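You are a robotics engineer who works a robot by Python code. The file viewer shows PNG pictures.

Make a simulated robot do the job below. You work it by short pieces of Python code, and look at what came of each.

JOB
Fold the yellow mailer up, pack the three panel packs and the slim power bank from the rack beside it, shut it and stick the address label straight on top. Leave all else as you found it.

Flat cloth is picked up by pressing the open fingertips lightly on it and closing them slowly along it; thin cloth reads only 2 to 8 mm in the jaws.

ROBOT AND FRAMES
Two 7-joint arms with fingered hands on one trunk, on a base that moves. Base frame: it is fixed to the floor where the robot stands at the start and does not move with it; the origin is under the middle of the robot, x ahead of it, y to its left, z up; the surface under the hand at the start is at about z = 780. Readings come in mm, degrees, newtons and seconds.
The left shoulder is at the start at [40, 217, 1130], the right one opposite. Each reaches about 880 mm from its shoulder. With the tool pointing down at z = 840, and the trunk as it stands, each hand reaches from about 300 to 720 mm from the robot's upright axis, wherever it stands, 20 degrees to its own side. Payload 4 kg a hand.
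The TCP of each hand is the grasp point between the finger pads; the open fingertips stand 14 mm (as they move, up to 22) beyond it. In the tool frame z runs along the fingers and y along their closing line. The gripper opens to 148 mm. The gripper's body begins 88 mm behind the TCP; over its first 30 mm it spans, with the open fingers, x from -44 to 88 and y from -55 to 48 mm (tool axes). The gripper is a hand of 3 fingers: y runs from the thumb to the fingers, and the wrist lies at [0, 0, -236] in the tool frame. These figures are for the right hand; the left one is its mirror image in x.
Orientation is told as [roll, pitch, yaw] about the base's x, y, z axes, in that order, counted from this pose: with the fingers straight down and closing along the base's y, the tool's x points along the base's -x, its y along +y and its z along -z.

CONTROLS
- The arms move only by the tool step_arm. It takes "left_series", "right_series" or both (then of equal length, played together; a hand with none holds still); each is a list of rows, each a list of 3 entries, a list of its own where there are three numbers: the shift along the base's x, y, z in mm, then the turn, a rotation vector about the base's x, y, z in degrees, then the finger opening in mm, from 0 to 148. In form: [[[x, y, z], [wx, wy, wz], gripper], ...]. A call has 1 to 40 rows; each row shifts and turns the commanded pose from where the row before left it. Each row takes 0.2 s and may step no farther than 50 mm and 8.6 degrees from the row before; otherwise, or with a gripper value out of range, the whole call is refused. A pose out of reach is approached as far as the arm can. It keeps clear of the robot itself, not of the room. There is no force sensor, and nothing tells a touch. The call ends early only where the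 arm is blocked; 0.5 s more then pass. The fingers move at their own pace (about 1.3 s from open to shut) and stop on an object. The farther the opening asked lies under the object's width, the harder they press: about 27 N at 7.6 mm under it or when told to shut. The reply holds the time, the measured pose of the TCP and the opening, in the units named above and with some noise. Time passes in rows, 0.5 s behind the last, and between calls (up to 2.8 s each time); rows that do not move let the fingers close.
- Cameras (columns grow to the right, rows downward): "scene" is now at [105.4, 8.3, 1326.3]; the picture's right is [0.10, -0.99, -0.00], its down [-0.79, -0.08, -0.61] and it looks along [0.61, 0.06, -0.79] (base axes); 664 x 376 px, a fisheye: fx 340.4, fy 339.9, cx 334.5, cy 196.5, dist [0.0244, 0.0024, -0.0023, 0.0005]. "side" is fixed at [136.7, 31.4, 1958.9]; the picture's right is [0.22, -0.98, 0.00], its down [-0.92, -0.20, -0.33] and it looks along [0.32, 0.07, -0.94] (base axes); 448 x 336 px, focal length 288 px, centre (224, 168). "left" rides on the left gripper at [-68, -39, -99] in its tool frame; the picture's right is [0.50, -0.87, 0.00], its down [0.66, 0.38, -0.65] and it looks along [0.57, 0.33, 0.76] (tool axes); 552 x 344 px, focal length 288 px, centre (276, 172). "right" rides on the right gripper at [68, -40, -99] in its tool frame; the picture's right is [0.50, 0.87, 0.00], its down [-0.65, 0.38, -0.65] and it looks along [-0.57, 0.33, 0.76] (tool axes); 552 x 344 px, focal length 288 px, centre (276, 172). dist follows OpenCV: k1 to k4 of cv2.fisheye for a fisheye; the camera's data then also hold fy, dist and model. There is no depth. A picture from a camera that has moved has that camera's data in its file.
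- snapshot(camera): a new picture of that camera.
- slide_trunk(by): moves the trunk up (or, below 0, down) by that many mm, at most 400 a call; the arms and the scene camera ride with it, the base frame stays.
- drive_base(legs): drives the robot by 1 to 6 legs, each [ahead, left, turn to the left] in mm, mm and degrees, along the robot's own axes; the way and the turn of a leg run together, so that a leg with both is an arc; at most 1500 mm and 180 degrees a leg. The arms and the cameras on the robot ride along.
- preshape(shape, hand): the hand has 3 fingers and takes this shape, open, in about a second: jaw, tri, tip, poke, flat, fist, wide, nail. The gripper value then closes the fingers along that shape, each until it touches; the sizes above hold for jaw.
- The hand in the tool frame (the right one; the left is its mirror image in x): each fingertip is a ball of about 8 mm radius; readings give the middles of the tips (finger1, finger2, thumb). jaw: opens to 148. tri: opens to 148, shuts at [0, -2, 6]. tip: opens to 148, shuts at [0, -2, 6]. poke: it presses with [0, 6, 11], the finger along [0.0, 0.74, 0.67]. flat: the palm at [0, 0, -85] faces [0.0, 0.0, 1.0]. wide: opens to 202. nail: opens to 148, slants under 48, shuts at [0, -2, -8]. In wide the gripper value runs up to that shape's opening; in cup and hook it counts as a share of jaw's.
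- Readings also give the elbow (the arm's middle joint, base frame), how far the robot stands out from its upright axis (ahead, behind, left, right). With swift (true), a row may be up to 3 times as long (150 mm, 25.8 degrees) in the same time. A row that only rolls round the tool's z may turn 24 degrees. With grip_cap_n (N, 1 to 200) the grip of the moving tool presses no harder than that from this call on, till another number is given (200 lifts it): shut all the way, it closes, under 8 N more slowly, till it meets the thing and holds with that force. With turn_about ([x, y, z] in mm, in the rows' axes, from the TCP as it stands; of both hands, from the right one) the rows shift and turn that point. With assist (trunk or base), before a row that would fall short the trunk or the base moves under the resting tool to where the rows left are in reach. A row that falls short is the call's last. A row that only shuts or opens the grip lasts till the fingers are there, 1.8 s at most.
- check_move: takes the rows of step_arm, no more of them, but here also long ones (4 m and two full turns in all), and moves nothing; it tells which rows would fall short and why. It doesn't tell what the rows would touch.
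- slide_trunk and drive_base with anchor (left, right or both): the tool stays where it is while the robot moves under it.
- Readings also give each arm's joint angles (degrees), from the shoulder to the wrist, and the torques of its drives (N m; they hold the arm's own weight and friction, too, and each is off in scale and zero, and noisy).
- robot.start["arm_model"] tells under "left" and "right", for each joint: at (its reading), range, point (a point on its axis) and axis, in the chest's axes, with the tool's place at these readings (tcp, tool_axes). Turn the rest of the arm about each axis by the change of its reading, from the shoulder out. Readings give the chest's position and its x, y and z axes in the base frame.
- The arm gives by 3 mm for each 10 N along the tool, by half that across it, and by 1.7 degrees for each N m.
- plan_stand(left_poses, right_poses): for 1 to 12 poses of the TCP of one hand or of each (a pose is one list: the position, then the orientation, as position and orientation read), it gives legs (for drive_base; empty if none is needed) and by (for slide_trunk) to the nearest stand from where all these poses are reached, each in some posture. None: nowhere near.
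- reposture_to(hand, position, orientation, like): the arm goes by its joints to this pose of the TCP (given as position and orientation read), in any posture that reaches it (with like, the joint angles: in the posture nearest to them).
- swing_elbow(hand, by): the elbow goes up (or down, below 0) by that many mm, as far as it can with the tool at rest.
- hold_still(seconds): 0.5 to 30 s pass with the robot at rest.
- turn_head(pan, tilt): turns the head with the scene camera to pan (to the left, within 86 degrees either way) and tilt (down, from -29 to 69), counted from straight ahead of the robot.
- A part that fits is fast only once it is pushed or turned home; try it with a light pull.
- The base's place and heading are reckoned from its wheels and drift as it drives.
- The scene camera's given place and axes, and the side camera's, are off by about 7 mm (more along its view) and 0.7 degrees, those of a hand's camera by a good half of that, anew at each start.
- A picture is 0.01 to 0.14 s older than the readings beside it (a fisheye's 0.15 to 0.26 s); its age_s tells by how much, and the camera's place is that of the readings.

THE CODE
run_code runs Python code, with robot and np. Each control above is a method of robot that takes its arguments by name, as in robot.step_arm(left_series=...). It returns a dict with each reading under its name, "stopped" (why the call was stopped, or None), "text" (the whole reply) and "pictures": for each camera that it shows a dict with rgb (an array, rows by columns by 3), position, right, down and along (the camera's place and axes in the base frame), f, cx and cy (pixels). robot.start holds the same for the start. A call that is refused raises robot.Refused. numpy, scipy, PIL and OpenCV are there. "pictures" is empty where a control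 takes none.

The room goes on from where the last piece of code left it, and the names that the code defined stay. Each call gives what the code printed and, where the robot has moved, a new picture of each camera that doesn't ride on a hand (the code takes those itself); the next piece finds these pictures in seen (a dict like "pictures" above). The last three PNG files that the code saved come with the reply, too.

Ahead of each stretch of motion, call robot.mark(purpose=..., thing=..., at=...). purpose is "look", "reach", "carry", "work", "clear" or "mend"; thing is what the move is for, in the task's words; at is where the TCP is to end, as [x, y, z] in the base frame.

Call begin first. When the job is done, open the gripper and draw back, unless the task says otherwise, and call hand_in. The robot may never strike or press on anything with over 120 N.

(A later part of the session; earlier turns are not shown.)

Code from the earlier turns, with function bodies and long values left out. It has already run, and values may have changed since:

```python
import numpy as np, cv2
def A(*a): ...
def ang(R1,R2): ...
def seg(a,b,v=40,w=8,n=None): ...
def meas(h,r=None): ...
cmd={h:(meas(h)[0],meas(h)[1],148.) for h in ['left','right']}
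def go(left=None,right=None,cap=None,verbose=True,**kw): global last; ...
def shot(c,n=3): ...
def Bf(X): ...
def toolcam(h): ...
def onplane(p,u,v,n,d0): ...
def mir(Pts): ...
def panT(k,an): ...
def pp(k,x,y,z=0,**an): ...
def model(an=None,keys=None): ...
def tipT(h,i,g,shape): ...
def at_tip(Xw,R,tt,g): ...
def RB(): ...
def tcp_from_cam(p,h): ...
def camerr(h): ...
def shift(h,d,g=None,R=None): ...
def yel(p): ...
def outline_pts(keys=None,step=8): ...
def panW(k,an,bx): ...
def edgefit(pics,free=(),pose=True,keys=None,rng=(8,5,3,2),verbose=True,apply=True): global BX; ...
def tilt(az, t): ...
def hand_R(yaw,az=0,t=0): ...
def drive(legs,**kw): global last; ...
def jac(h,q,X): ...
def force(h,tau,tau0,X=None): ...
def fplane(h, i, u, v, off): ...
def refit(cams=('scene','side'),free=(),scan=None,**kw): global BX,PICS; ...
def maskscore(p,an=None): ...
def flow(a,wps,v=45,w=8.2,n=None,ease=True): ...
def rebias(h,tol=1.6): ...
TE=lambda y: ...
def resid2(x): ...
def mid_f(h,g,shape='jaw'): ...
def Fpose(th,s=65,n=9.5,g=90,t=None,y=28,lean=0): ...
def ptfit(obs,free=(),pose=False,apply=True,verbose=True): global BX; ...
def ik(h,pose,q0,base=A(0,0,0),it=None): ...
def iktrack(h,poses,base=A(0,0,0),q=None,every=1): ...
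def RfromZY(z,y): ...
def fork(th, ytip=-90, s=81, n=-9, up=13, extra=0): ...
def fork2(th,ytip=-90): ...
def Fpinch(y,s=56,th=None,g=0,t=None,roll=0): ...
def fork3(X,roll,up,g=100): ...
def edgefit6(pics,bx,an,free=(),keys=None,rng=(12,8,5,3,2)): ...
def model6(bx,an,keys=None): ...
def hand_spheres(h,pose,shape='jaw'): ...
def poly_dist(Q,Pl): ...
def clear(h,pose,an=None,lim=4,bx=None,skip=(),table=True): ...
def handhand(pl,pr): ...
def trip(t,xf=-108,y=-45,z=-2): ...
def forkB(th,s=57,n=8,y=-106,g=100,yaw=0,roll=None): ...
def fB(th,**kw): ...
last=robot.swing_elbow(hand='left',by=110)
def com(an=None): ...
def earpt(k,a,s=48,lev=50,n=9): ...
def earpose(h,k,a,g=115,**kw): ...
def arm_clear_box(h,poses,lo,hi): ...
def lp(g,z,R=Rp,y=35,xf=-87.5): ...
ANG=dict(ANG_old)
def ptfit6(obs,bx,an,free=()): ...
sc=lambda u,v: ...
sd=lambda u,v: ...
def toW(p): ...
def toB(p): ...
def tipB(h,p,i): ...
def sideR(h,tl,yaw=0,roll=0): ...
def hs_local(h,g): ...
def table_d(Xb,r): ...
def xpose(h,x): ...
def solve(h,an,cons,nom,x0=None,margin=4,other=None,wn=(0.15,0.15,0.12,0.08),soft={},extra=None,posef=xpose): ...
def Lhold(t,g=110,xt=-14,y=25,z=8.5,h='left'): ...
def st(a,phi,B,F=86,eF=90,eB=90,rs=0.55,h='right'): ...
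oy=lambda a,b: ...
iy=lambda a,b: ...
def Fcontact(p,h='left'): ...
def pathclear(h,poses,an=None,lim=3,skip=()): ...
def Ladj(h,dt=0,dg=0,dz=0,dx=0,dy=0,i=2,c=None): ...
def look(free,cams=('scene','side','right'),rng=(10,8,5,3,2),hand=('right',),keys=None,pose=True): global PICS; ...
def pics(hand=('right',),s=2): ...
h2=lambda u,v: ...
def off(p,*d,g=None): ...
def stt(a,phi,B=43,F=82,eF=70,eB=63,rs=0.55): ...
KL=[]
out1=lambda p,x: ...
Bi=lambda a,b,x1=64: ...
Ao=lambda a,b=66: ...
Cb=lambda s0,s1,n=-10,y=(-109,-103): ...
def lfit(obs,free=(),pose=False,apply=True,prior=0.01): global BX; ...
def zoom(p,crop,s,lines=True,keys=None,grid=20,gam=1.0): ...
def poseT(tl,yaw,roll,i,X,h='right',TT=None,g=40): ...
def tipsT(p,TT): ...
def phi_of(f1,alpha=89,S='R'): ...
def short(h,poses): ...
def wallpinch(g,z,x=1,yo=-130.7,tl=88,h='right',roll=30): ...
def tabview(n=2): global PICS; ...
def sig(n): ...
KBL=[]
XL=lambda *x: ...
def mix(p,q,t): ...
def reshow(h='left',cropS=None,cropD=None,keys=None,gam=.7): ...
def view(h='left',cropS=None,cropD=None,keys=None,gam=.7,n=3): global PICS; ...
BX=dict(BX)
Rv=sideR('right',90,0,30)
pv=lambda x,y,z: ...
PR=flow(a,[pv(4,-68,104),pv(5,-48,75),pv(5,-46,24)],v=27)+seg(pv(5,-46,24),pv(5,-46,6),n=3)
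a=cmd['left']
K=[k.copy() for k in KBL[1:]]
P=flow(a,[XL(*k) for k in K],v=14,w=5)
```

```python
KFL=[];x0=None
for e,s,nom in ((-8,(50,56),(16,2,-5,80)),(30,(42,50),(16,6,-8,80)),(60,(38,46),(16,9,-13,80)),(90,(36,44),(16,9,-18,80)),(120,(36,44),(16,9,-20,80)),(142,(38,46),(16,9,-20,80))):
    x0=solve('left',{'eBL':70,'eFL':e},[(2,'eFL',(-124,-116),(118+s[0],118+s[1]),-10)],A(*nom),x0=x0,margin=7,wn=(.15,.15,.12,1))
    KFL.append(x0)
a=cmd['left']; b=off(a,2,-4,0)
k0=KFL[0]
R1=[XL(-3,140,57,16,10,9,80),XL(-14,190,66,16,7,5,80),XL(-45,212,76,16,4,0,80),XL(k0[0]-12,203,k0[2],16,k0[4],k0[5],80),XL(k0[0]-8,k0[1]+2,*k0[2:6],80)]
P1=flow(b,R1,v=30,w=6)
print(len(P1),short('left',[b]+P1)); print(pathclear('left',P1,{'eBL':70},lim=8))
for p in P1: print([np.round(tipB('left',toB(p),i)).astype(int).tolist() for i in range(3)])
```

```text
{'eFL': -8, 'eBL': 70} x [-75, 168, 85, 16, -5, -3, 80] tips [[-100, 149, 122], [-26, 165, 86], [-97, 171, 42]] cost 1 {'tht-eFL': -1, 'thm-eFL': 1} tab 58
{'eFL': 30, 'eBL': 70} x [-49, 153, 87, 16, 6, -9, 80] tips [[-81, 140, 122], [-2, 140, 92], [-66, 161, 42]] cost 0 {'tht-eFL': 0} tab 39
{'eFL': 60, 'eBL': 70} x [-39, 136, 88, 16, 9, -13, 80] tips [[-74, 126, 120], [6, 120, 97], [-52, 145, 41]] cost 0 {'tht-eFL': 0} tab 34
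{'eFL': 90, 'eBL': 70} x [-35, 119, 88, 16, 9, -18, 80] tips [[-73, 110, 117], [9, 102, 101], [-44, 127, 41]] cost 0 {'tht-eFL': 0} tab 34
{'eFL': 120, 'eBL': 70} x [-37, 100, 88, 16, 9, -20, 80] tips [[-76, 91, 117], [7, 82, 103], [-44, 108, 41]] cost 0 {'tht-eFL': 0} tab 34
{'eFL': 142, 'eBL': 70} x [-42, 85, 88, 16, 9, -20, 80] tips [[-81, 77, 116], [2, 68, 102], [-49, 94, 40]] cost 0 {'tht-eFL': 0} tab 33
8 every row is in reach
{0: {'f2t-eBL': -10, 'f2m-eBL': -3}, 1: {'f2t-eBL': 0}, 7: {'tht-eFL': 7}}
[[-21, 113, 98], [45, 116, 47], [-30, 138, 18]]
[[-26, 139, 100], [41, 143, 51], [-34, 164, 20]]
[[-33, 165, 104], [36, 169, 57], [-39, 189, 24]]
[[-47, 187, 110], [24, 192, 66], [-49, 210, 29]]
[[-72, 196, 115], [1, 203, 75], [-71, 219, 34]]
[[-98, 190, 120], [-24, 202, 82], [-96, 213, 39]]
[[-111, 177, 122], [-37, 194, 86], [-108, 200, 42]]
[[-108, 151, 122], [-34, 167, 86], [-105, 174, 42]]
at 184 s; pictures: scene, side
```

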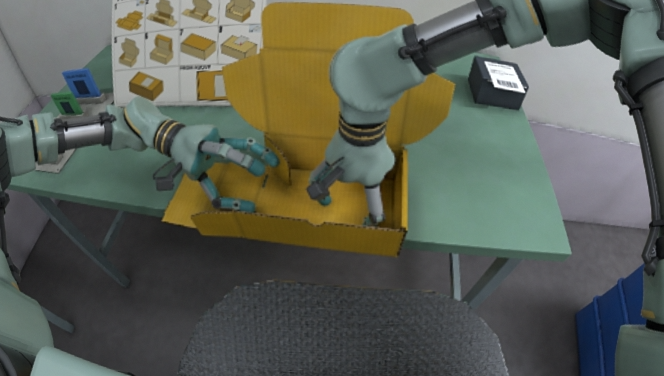

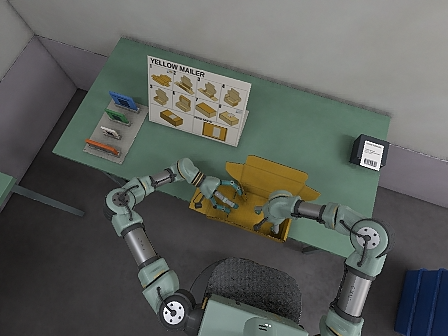

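```python
robot.mark(purpose='work',thing='yellow mailer, left back ear',at=np.round(b[0]).tolist())
go(left=[b])
robot.mark(purpose='reach',thing='yellow mailer, left front ear',at=np.round(P1[-1][0]).tolist())
go(left=P1)
ANG['eBL']=72
view()
```

```text
left t 184.3 pos [388.4  49.3 836.6] err [ 0.3  2.4 -0.5] rpy [69.6, -38.3, 175.1] dang 0.6 gap 80.8 tips [[-42.0, 23.7, 5.8], [43.1, 25.0, 5.6], [-0.4, -48.0, 5.7]] q [93.5, 54.7, -120.6, 93.2, -23.3, 72.3, 86.6]
left t 186.5 pos [311.4 125.9 866.4] err [-0.1  1.1 -0.6] rpy [72.3, -26.0, -174.2] dang 0.4 gap 80.0 tips [[-42.0, 23.7, 5.8], [41.4, 24.0, 5.7], [-0.4, -48.0, 5.7]] q [97.4, 82.9, -118.4, 116.8, -29.7, 58.5, 89.5]
left [[-108.0, 151.9, 121.5], [-34.8, 168.6, 85.2], [-105.6, 174.9, 41.9]]
right [[8.3, 0.7, 10.6], [48.3, -70.2, 11.2], [-34.8, -71.3, 10.7]]
at 186 s; pictures: scene, side, a.png, b.png, c.png
```

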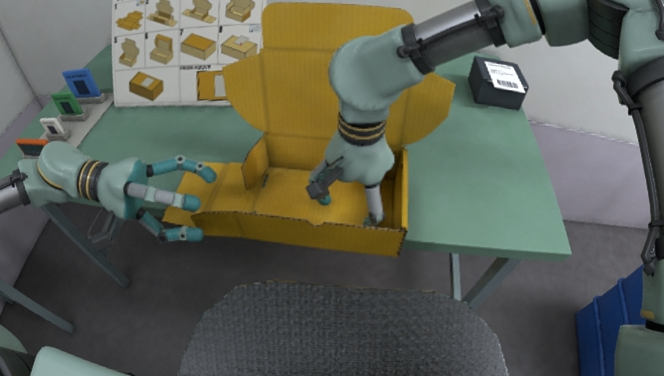

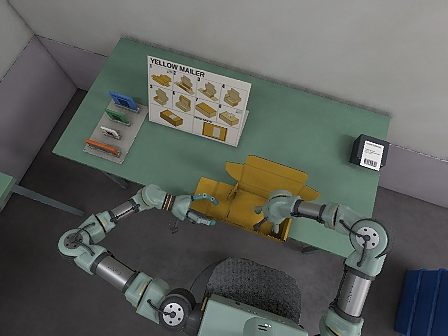

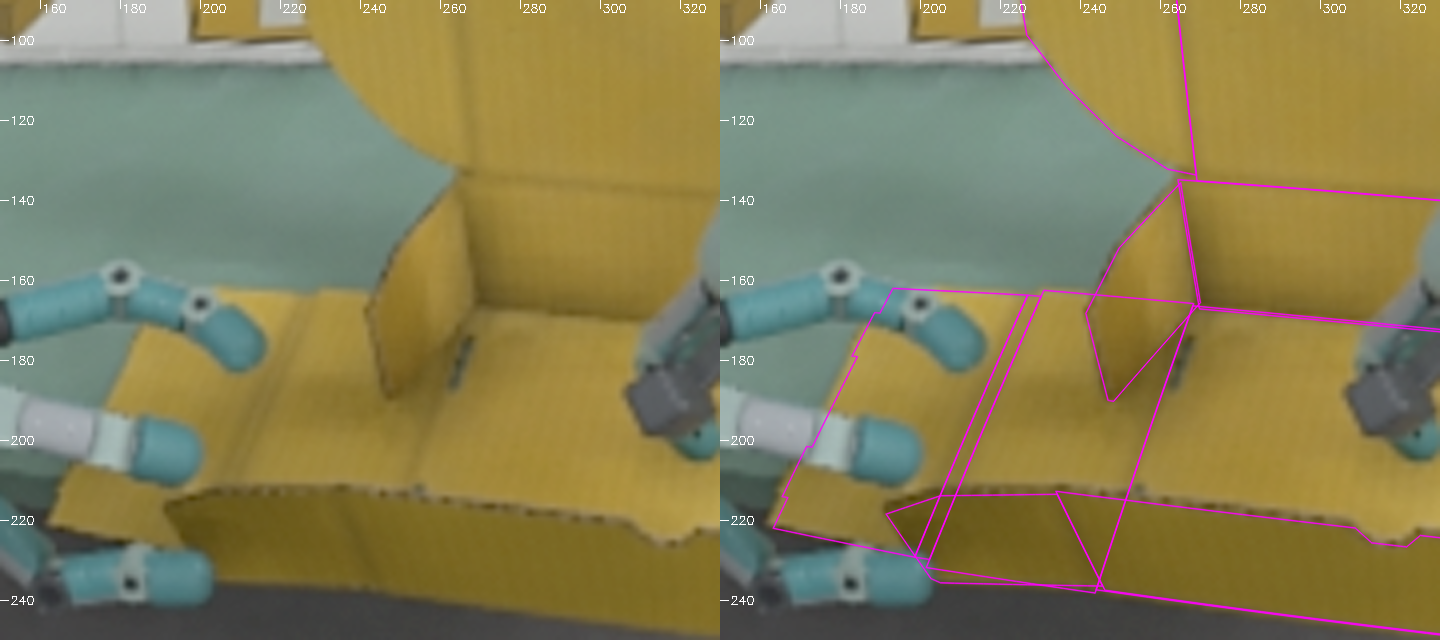

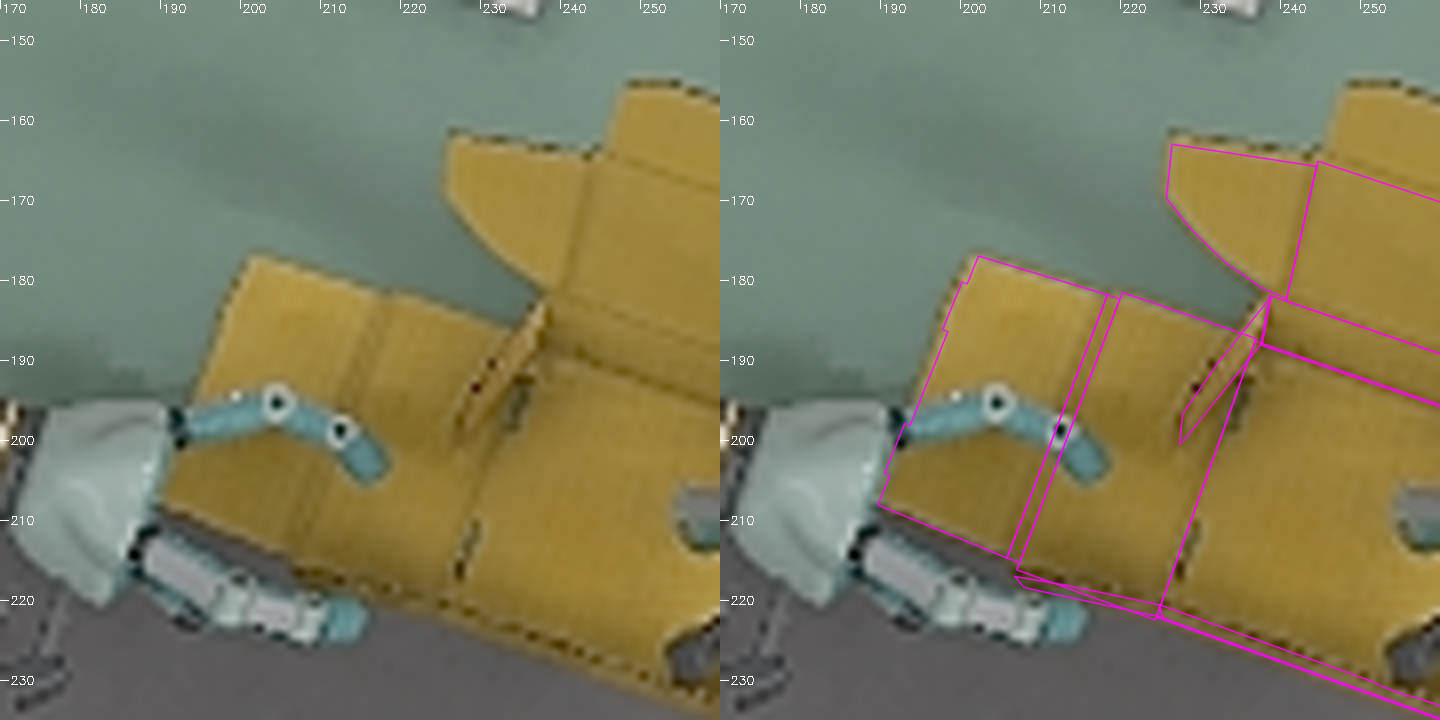

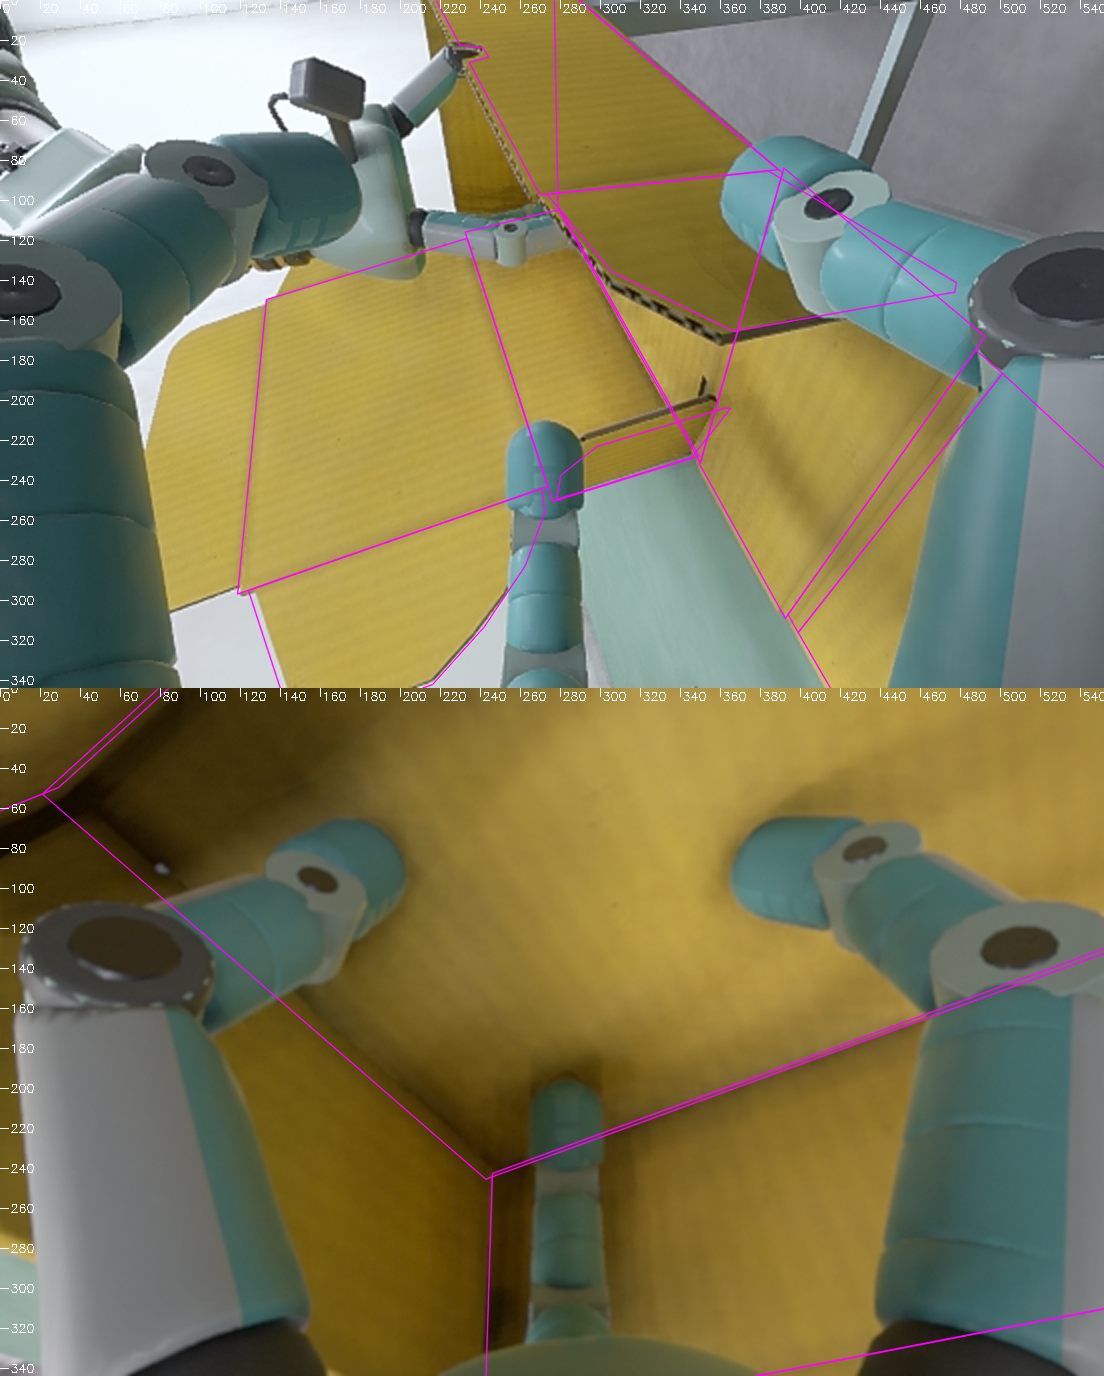

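```python
ANG['eBL']=75
a=cmd['left']; K=[k.copy() for k in KFL]
for k in K: k[6]=80
K[-1][:2]+=A(-1,-2)
P=flow(a,[XL(*k) for k in K],v=15,w=5)
print(len(P),short('left',P),min(handhand(p,meas('right')+(78,) if len(meas('right'))==2 else meas('right'))[2] for p in P))
robot.mark(purpose='work',thing='yellow mailer, left front ear',at=np.round(P[-1][0]).tolist())
go(left=P)
ANG['eFL']=142
view()
```

```text
9 every row is in reach 44
left t 188.8 pos [340.9  35.8 872. ] err [0.4 1.3 2.1] rpy [73.8, -10.0, 167.0] dang 0.4 gap 80.3 tips [[-42.0, 23.7, 5.8], [41.4, 24.0, 5.7], [-0.4, -48.0, 5.7]] q [95.7, 62.2, -116.4, 109.1, -25.0, 60.3, 69.7]
left [[-81.4, 76.7, 118.1], [0.4, 68.1, 103.9], [-50.4, 93.6, 43.1]]
right [[8.2, 0.8, 10.8], [48.5, -70.6, 12.1], [-34.2, -70.5, 10.5]]
at 189 s; pictures: scene, side, a.png, b.png, c.png
```

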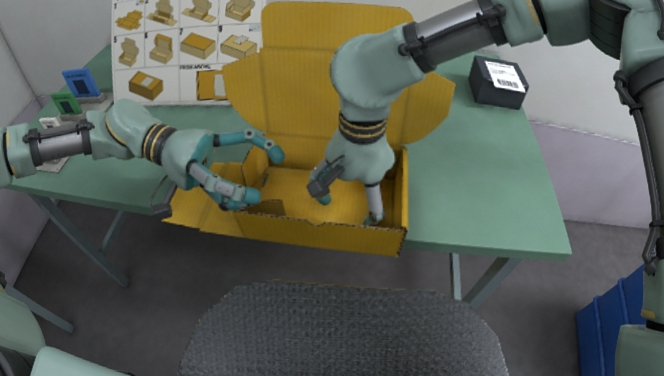

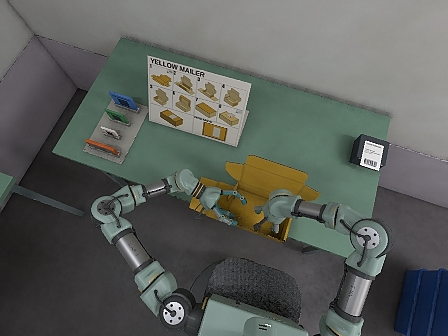

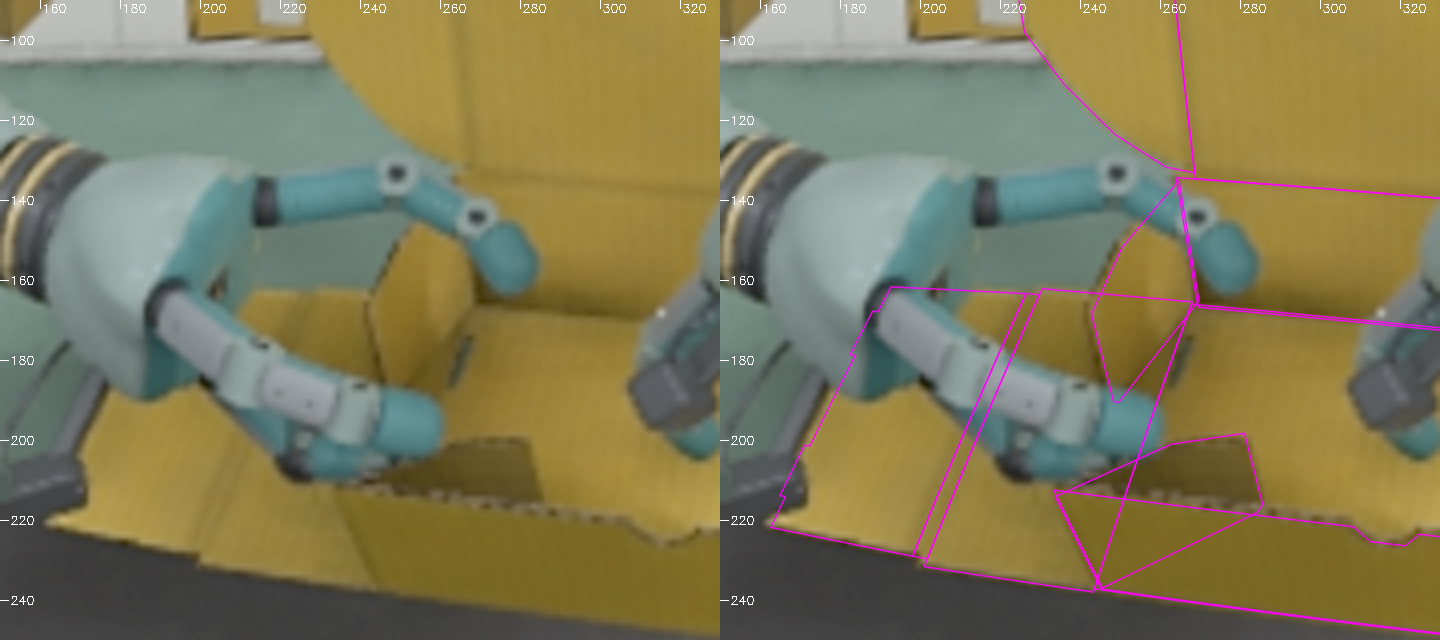

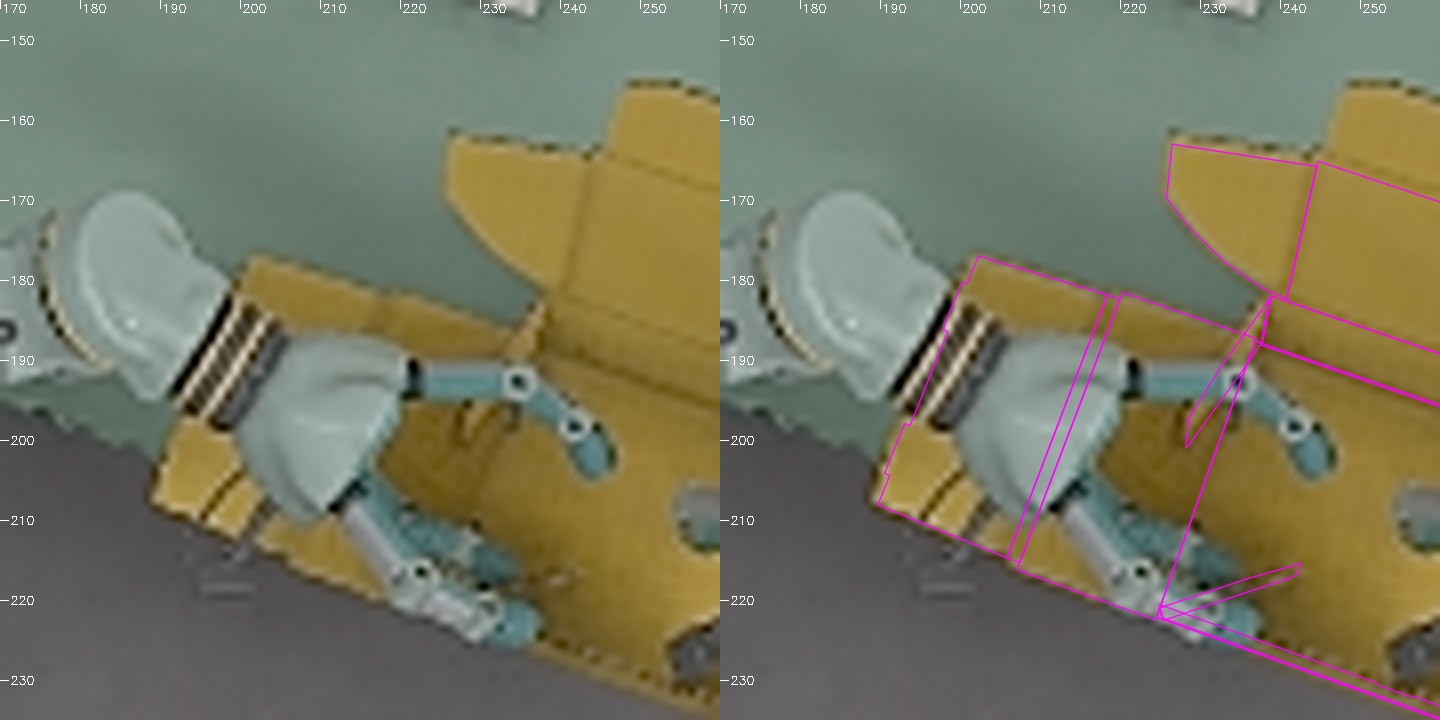

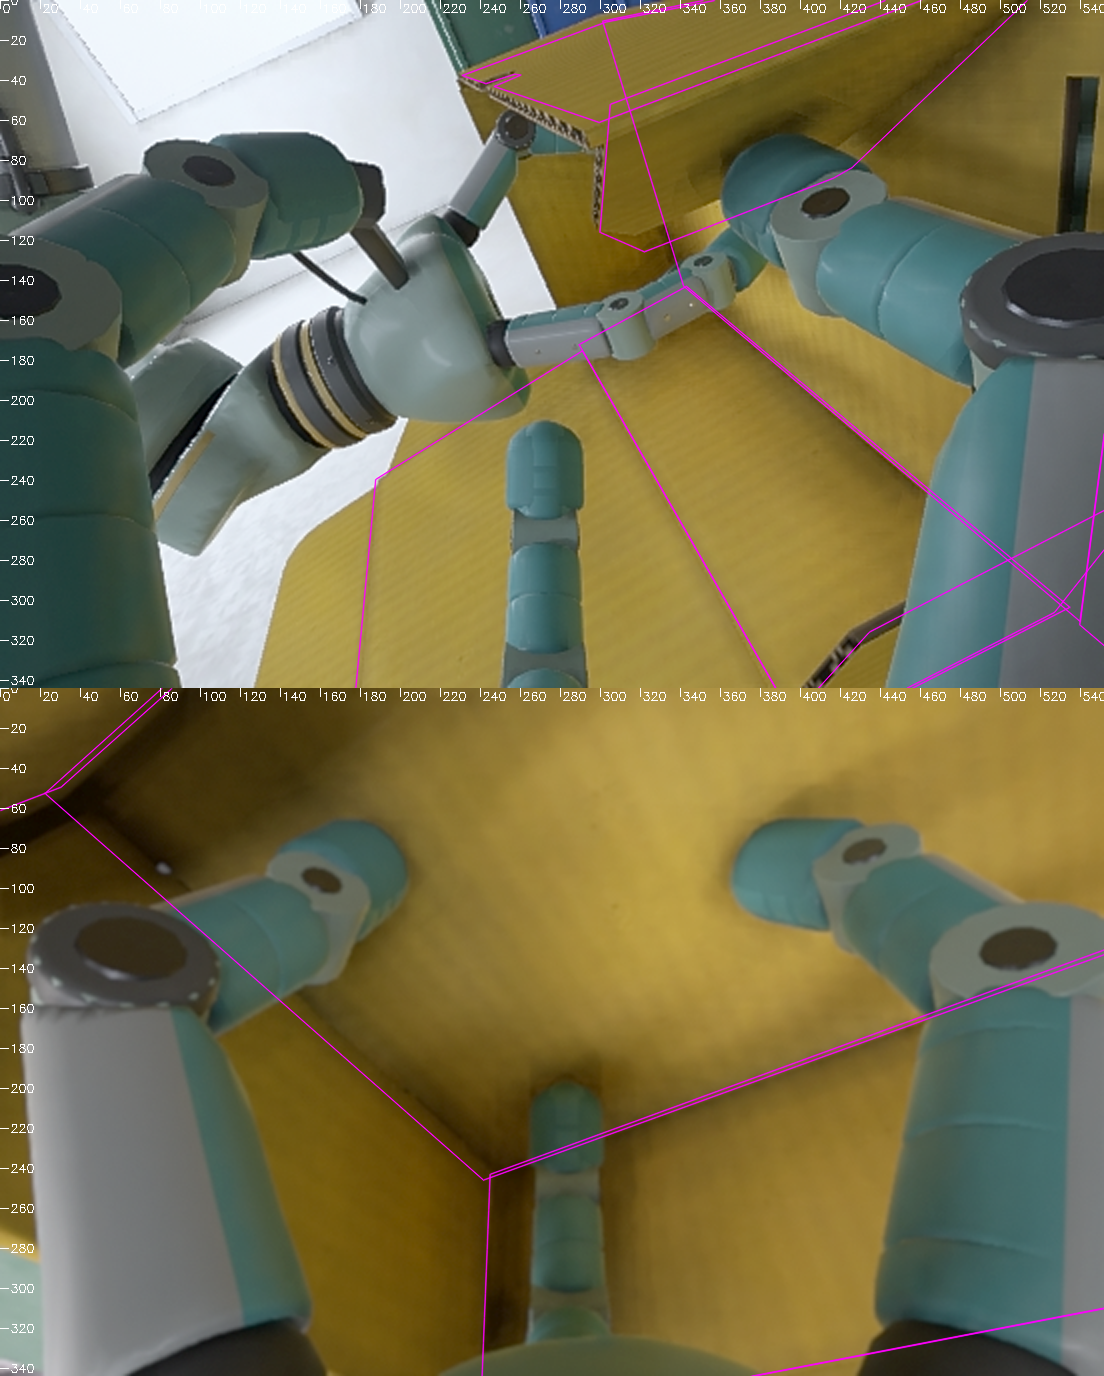

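```python
ANG['eFL']=75
oyL=lambda a,b:(121.3+a,121.3+b); iyL=lambda a,b:(203.5+a,203.5+b)
stL=lambda al,phi,e=None: st(al,phi,86,86,eF=e or max(75,min(90,60+al/3)),eB=e or max(75,min(90,60+al/3)),rs=.5,h='left')
mir=lambda k: A(k[0],-k[1],*k[2:])
G=70
KLL=[]
x0=mir(KL[0]); x0[6]=G
wn=(.15,.15,.12,1)
x0=solve('left',stL(0,0),[(1,'iL',(-63,-61),iyL(56,60),-11)],A(14,-4,-6,G),x0=x0,margin=6,wn=wn); KLL.append(x0)
x0=solve('left',stL(12,14),[(1,'iL',(-61,-58),iyL(40,50),-10)],A(13,-2,-4,G),x0=x0+A(0,-20,35,0,0,0,0),margin=6,wn=wn); KLL.append(x0)
x0=solve('left',stL(30,6),[(1,'oL',(-58,-55),oyL(66,72),-10)],A(12,2,-2,G),x0=x0+A(0,-55,0,0,0,0,0),margin=6,wn=wn); KLL.append(x0)
x0=solve('left',stL(55,4),[(1,'oL',(-52,-45),oyL(64,70),-10)],A(11,6,-2,G),x0=x0+A(8,-15,20,0,0,0,0),margin=6,wn=wn); KLL.append(x0)
x0=solve('left',stL(78,4),[(1,'oL',(-25,-10),oyL(66,73),-10)],A(8,10,-6,G),x0=x0+A(30,-20,12,0,0,0,0),margin=5,wn=wn); KLL.append(x0)
x0=solve('left',stL(86,6),[(1,'iL',(15,30),iyL(2,15),-10),(2,'oL',(-35,-10),oyL(25,45),(-16,-10))],A(6,6,-16,G),x0=x0+A(35,-10,15,0,0,0,0),margin=2,wn=wn); KLL.append(x0)
x0=solve('left',stL(88,20),[(1,'iL',(30,45),iyL(15,35),-10),(0,'iL',(-45,-30),iyL(15,35),-10),(2,'oL',(-4,4),oyL(42,48),-10)],A(12,0,-30,G),x0=x0+A(20,-10,10,0,0,0,0),margin=2,wn=wn); KLL.append(x0)
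```

```text
{} x [-108, 257, -11, 6, -17, 0, 70] tips [[-126, 240, 26], [-65, 264, -11], [-128, 249, -49]] cost 5 {'f2t-iL': -1} tab 3
{'oL': 12, 'rL': 7, 'iL': 7} x [-105, 247, 25, 13, -2, -4, 70] tips [[-128, 232, 59], [-61, 241, 26], [-124, 249, -15]] cost 0 {'f2t-iL': 0, 'f2m-iL': 2} tab 23
{'oL': 30, 'rL': 3, 'iL': 3} x [-101, 192, 24, 12, 2, -2, 70] tips [[-125, 179, 59], [-58, 184, 25], [-122, 194, -14]] cost 0 {'f2t-oL': 0, 'f2t-rL': 1} tab 20
{'eFL': 78, 'eBL': 78, 'oL': 55, 'rL': 2, 'iL': 2} x [-93, 176, 46, 11, 6, -2, 70] tips [[-118, 166, 81], [-51, 166, 46], [-113, 180, 7]] cost 0 {'f2t-oL': 0} tab 38
{'eFL': 86, 'eBL': 86, 'oL': 78, 'rL': 2, 'iL': 2} x [-63, 158, 58, 8, 10, -6, 70] tips [[-90, 152, 92], [-22, 144, 62], [-81, 161, 18]] cost 0 {'f2t-oL': 0} tab 21
{'eFL': 89, 'eBL': 89, 'oL': 86, 'rL': 3, 'iL': 3} x [-24, 144, 85, 2, 2, -16, 70] tips [[-56, 138, 115], [17, 135, 97], [-35, 140, 42]] cost 0 {'f2t-iL': 0} tab 20
{'eFL': 89, 'eBL': 89, 'oL': 88, 'rL': 10, 'iL': 10} x [-4, 132, 91, 8, 0, -30, 70] tips [[-42, 123, 111], [34, 123, 112], [-4, 132, 47]] cost 0 {'tht-oL': 0, 'f1t-iL': 0, 'f2t-iL': 0} tab 30
at 189 s; pictures: none, as the robot has not moved
```

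```python
def f2s(x,f='f2'):
    nm,X,r=hand_spheres('left',xpose('left',x)); m=[i for i,n in enumerate(nm) if n.startswith(f)]
    return [(nm[i],np.round(X[i]).astype(int).tolist(),int(r[i]),int(table_d(X[i:i+1],r[i:i+1])[0])) for i in m]
for nom in ((6,-17,0,70),(8,-25,0,70),(12,-22,-6,70),(12,-10,-6,70)):
    x=np.r_[0,0,0,nom].astype(float); x[:3]=A(-63,265,-14)-tipB('left',xpose('left',x),1)
    print(np.round(x),f2s(x)); print(clear('left',XL(*x),lim=6,table=False), np.round(iktrack('left',flow(cmd['left'],[XL(*x)]))[-1][0]))
print(np.round(tipB('right',xpose('right',KL[0]),1)))
```

```text
[-106.  258.  -13.    6.  -17.    0.   70.] [('f2t', [-63, 265, -14], 8, 6), ('f2t', [-62, 273, -13], 9, 4), ('f2t', [-61, 281, -12], 9, 2), ('f2m', [-60, 289, -12], 10, 1), ('f2m', [-61, 297, -11], 10, 1), ('f2m', [-62, 305, -10], 11, 2), ('f2m', [-63, 313, -9], 11, 3), ('f2p', [-64, 321, -8], 12, 3), ('f2p', [-70, 328, -7], 12, 9), ('f2p', [-76, 335, -7], 12, 15), ('f2p', [-81, 342, -6], 12, 20), ('f2p', [-87, 349, -5], 12, 26), ('f2p', [-93, 356, -4], 12, 32)]
{'f2t-iL': 2, 'f2m-iL': 4} [  76.   84. -124.   99.  -10.   73.   49.]
[-105.  252.  -13.    8.  -25.    0.   70.] [('f2t', [-63, 265, -14], 8, 6), ('f2t', [-63, 273, -13], 9, 5), ('f2t', [-63, 281, -12], 9, 5), ('f2m', [-63, 289, -11], 10, 4), ('f2m', [-65, 297, -10], 10, 6), ('f2m', [-68, 305, -9], 11, 7), ('f2m', [-70, 312, -8], 11, 9), ('f2p', [-72, 320, -6], 12, 11), ('f2p', [-79, 326, -5], 12, 18), ('f2p', [-85, 332, -4], 12, 24), ('f2p', [-92, 338, -3], 12, 31), ('f2p', [-98, 344, -2], 12, 37), ('f2p', [-105, 350, -1], 12, 44)]
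{'f2t-iL': 1, 'f2m-iL': 5} [  76.   89. -125.  107.   -1.   60.   50.]
[-106.  255.  -17.   12.  -22.   -6.   70.] [('f2t', [-63, 265, -14], 8, 6), ('f2t', [-63, 273, -12], 9, 5), ('f2t', [-62, 281, -10], 9, 4), ('f2m', [-62, 289, -8], 10, 2), ('f2m', [-63, 296, -7], 10, 4), ('f2m', [-65, 304, -5], 11, 5), ('f2m', [-67, 312, -3], 11, 7), ('f2p', [-69, 320, -1], 12, 8), ('f2p', [-75, 326, 0], 12, 14), ('f2p', [-81, 332, 2], 12, 20), ('f2p', [-88, 339, 3], 12, 27), ('f2p', [-94, 345, 4], 12, 33), ('f2p', [-100, 351, 6], 12, 39)]
{'f2t-iL': 0, 'f2m-iL': 2} [  80.   89. -125.  107.   -9.   59.   52.]
[-107.  264.  -17.   12.  -10.   -6.   70.] [('f2t', [-63, 265, -14], 8, 6), ('f2t', [-61, 273, -12], 9, 3), ('f2t', [-59, 280, -10], 9, 0), ('f2m', [-57, 288, -8], 10, -1), ('f2m', [-57, 296, -7], 10, -2), ('f2m', [-57, 304, -5], 11, -2), ('f2m', [-57, 312, -3], 11, -2), ('f2p', [-57, 320, -1], 12, -3), ('f2p', [-62, 327, 0], 12, 1), ('f2p', [-67, 335, 2], 12, 6), ('f2p', [-72, 342, 3], 12, 11), ('f2p', [-77, 350, 4], 12, 16), ('f2p', [-81, 357, 6], 12, 21)]
{'f2t-iL': -1, 'f2m-iL': 0} [  81.   83. -124.   97.  -22.   76.   51.]
[ -59. -270.    0.]
at 189 s; pictures: none, as the robot has not moved
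```

```python
def xat(i,X,nom,h='left'):
    x=np.r_[0,0,0,nom].astype(float); x[:3]=A(*X)-tipB(h,xpose(h,x),i); return x
a=cmd['left']
under=xat(1,(-65,263,-16),(8,-24,0,G)); outc=xat(1,(-86,288,-14),(8,-24,0,G)); abov=xat(1,(-72,275,45),(11,-15,-6,G))
Wp=[XL(-41,112,90,16,8,-20,79),XL(-55,175,88,15,1,-16,76),XL(*abov),XL(*outc),XL(*under)]
P2=flow(a,Wp[:-1],v=32,w=6)+seg(Wp[-2],Wp[-1],n=2)
print(len(P2),short('left',P2)); print(pathclear('left',P2,lim=8))
for p,(q,e,pts) in zip(P2,iktrack('left',P2)): print([np.round(tipB('left',toB(p),i)).astype(int).tolist() for i in range(3)],np.round(q).astype(int))
```

```text
11 every row is in reach
{0: {'tht-eFL': -6}, 9: {'f2t-iL': 5}, 10: {'f2t-iL': 2, 'f2m-iL': 5, 'table': 6}}
[[-80, 106, 118], [2, 99, 104], [-49, 123, 43]] [  96   65 -117  106  -27   66   67]
[[-83, 135, 118], [-3, 133, 102], [-57, 154, 43]] [  97   70 -118  106  -28   68   68]
[[-89, 163, 118], [-11, 168, 98], [-67, 183, 43]] [  97   75 -119  106  -29   70   69]
[[-99, 191, 113], [-23, 200, 91], [-82, 210, 38]] [  97   81 -120  106  -29   71   69]
[[-112, 216, 105], [-39, 230, 80], [-99, 234, 30]] [  96   86 -121  106  -29   73   68]
[[-126, 238, 92], [-57, 257, 65], [-117, 255, 18]] [  95   90 -122  105  -29   74   67]
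[[-137, 252, 75], [-72, 275, 45], [-133, 267, 1]] [  93   94 -125  106  -26   72   65]
[[-141, 255, 53], [-80, 283, 19], [-142, 268, -21]] [  90   94 -129  106  -18   69   60]
[[-143, 257, 23], [-86, 288, -14], [-148, 266, -51]] [  86   92 -135  105   -8   67   50]
[[-133, 244, 22], [-76, 276, -15], [-137, 254, -52]] [  86   90 -135  106   -5   64   50]
[[-122, 232, 21], [-65, 263, -16], [-127, 241, -53]] [  86   88 -135  107   -2   61   49]
at 189 s; pictures: scene, side
```

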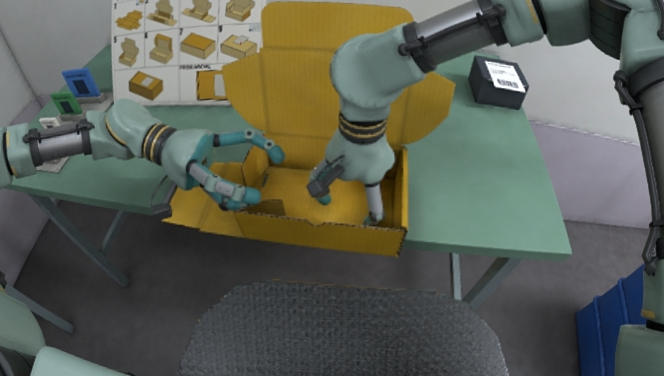

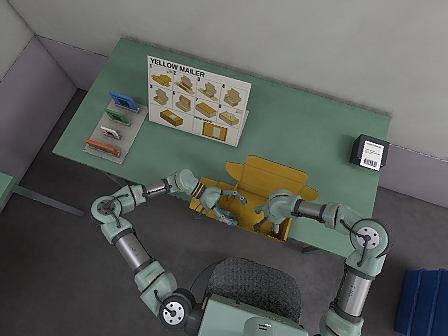

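```python
under=xat(1,(-65,263,-20),(8,-24,0,G)); outc=xat(1,(-86,288,-18),(8,-24,0,G))
Wp=[XL(-41,112,90,16,8,-20,79),XL(-55,175,88,15,1,-16,76),XL(*abov),XL(*outc),XL(*under)]
P2=flow(a,Wp[:-1],v=32,w=6)+seg(Wp[-2],Wp[-1],n=2)
robot.mark(purpose='reach',thing='yellow mailer, left side flap',at=np.round(P2[-1][0]).tolist())
go(left=P2[:-1])
view()
```

```text
left t 191.5 pos [288.6 223.6 763.2] err [ 0.5  1.4 -0.7] rpy [80.8, -30.2, -158.3] dang 0.5 gap 70.6 tips [[-36.9, 21.0, 5.7], [36.5, 21.5, 6.0], [-0.4, -42.3, 6.1]] q [81.7, 90.4, -131.1, 106.0, -4.7, 64.2, 49.5]
left [[-132.4, 246.5, 16.9], [-76.4, 276.7, -19.6], [-137.0, 255.0, -55.5]]
right [[7.5, 0.6, 9.9], [46.6, -70.3, 10.2], [-34.1, -69.7, 9.0]]
at 192 s; pictures: scene, side, a.png, b.png, c.png
```

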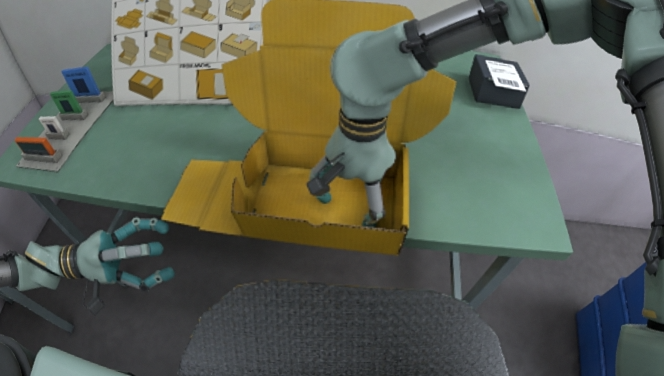

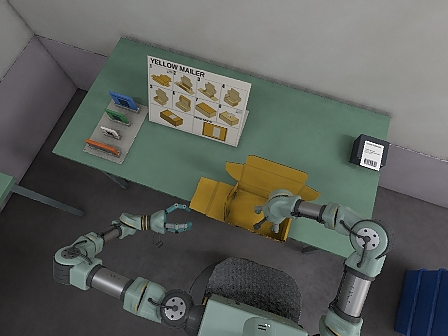

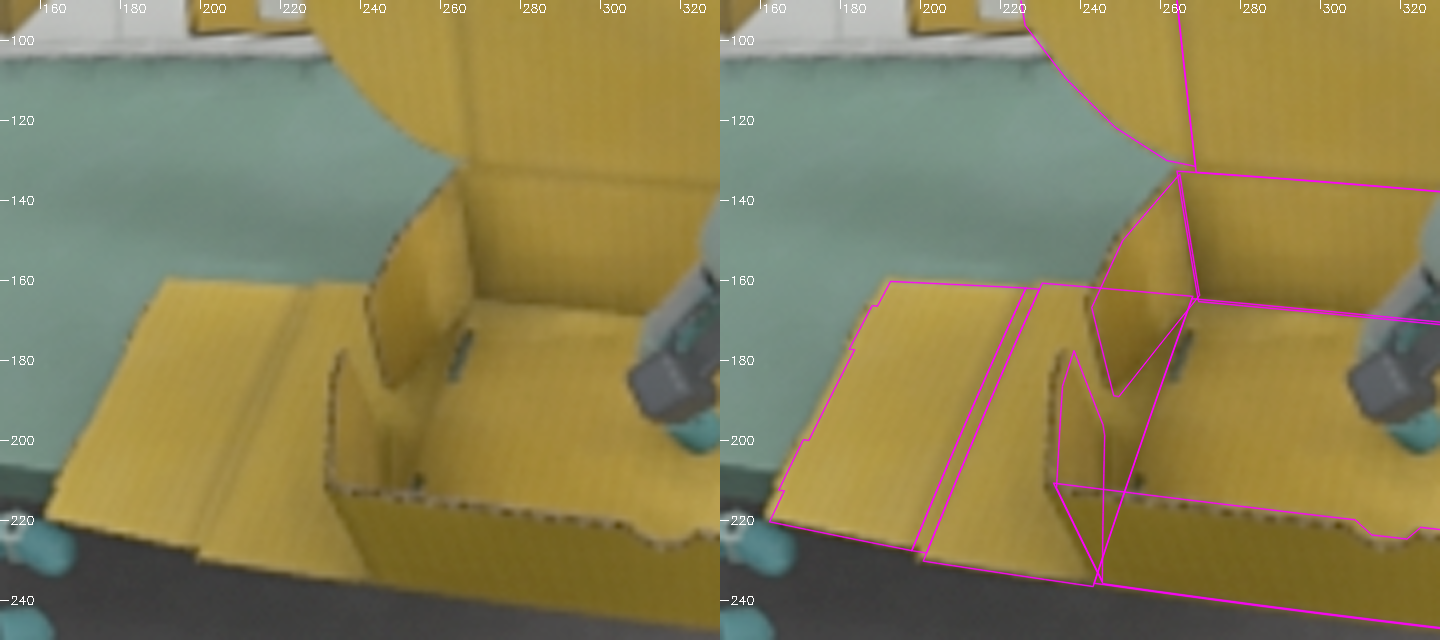

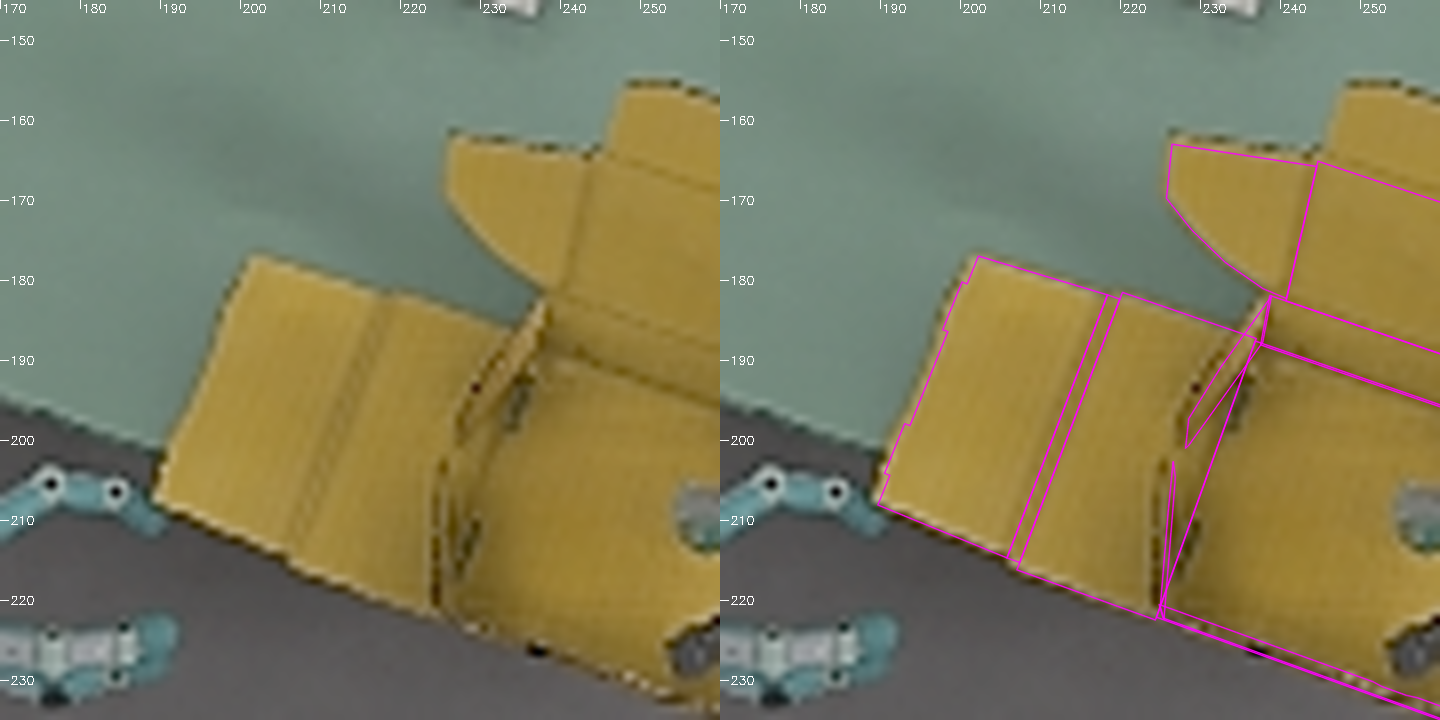

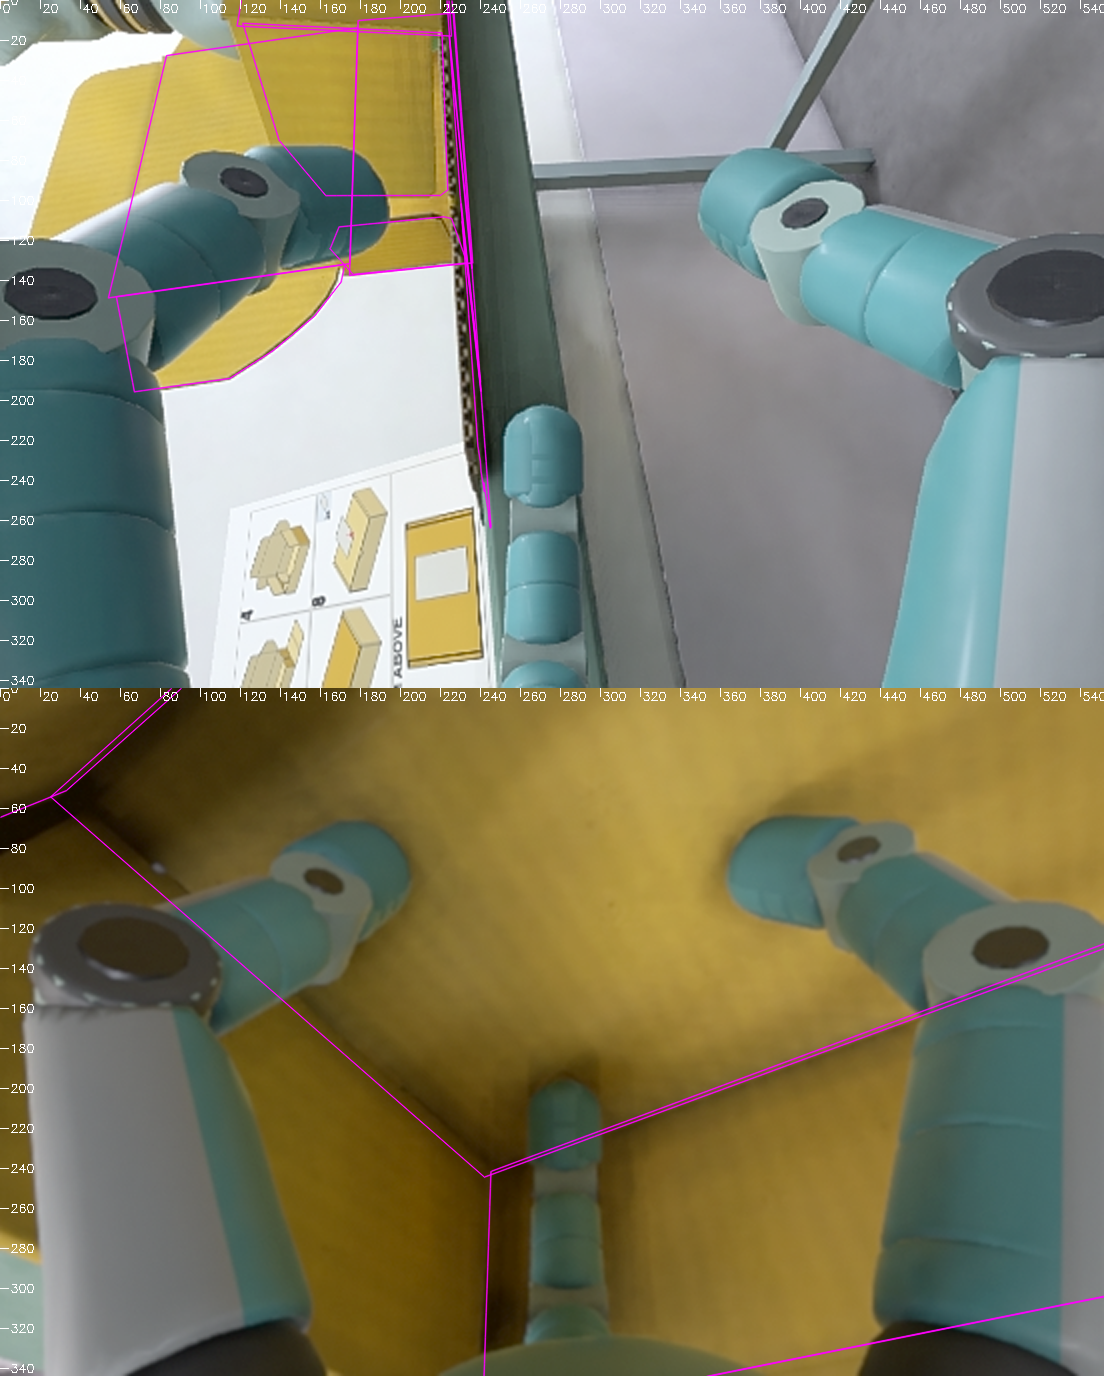

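```python
CARDPIC=shot('left',5); ANG['eFL']=73; ANG['eBL']=74
a=cmd['left']
k1=xat(1,(-63,258,2),(9,-21,-1,G)); k2=xat(1,(-61,238,27),(12,-12,-3,G)); k3=xat(1,(-58,200,30),(12,-3,-2,G)); k4=xat(1,(-57,181,30),(12,2,-2,G))
P3=[XL(*under)]+flow(XL(*under),[XL(*k) for k in (k1,k2,k3,k4)],v=14,w=5)
print(len(P3),short('left',P3),[int(table_d(*hand_spheres('left',toB(p))[1:]).min()) for p in P3])
go(left=P3[:1])
robot.mark(purpose='work',thing='yellow mailer, left side wall',at=np.round(P3[-1][0]).tolist())
go(left=P3[1:])
ANG.update(stL(35,6,78))
view()
```

```text
9 every row is in reach [5, 4, 6, 15, 22, 24, 25, 25, 25]
left t 192.2 pos [296.  209.6 762.5] err [-1.   1.1 -0.4] rpy [80.8, -30.2, -158.3] dang 0.5 gap 70.6 tips [[-36.9, 21.0, 5.7], [36.5, 21.5, 6.0], [-0.4, -42.3, 6.1]] q [81.3, 88.5, -130.8, 107.0, -2.0, 61.3, 49.3]
left t 194.4 pos [298.  153.2 812.7] err [1.6 7.1 0.9] rpy [76.7, -27.6, 178.4] dang 1.3 gap 68.2 tips [[-36.9, 21.0, 5.7], [27.9, 18.8, 3.3], [-0.4, -42.3, 6.1]] q [86.5, 79.8, -118.2, 106.8, -28.3, 71.9, 70.3]
left [[-122.3, 183.6, 64.7], [-66.1, 191.7, 33.3], [-119.9, 198.0, -6.8]]
right [[7.3, -7.1, 9.9], [51.7, -74.9, 9.7], [-36.3, -72.4, 9.0]]
at 194 s; pictures: scene, side, a.png, b.png, c.png
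```

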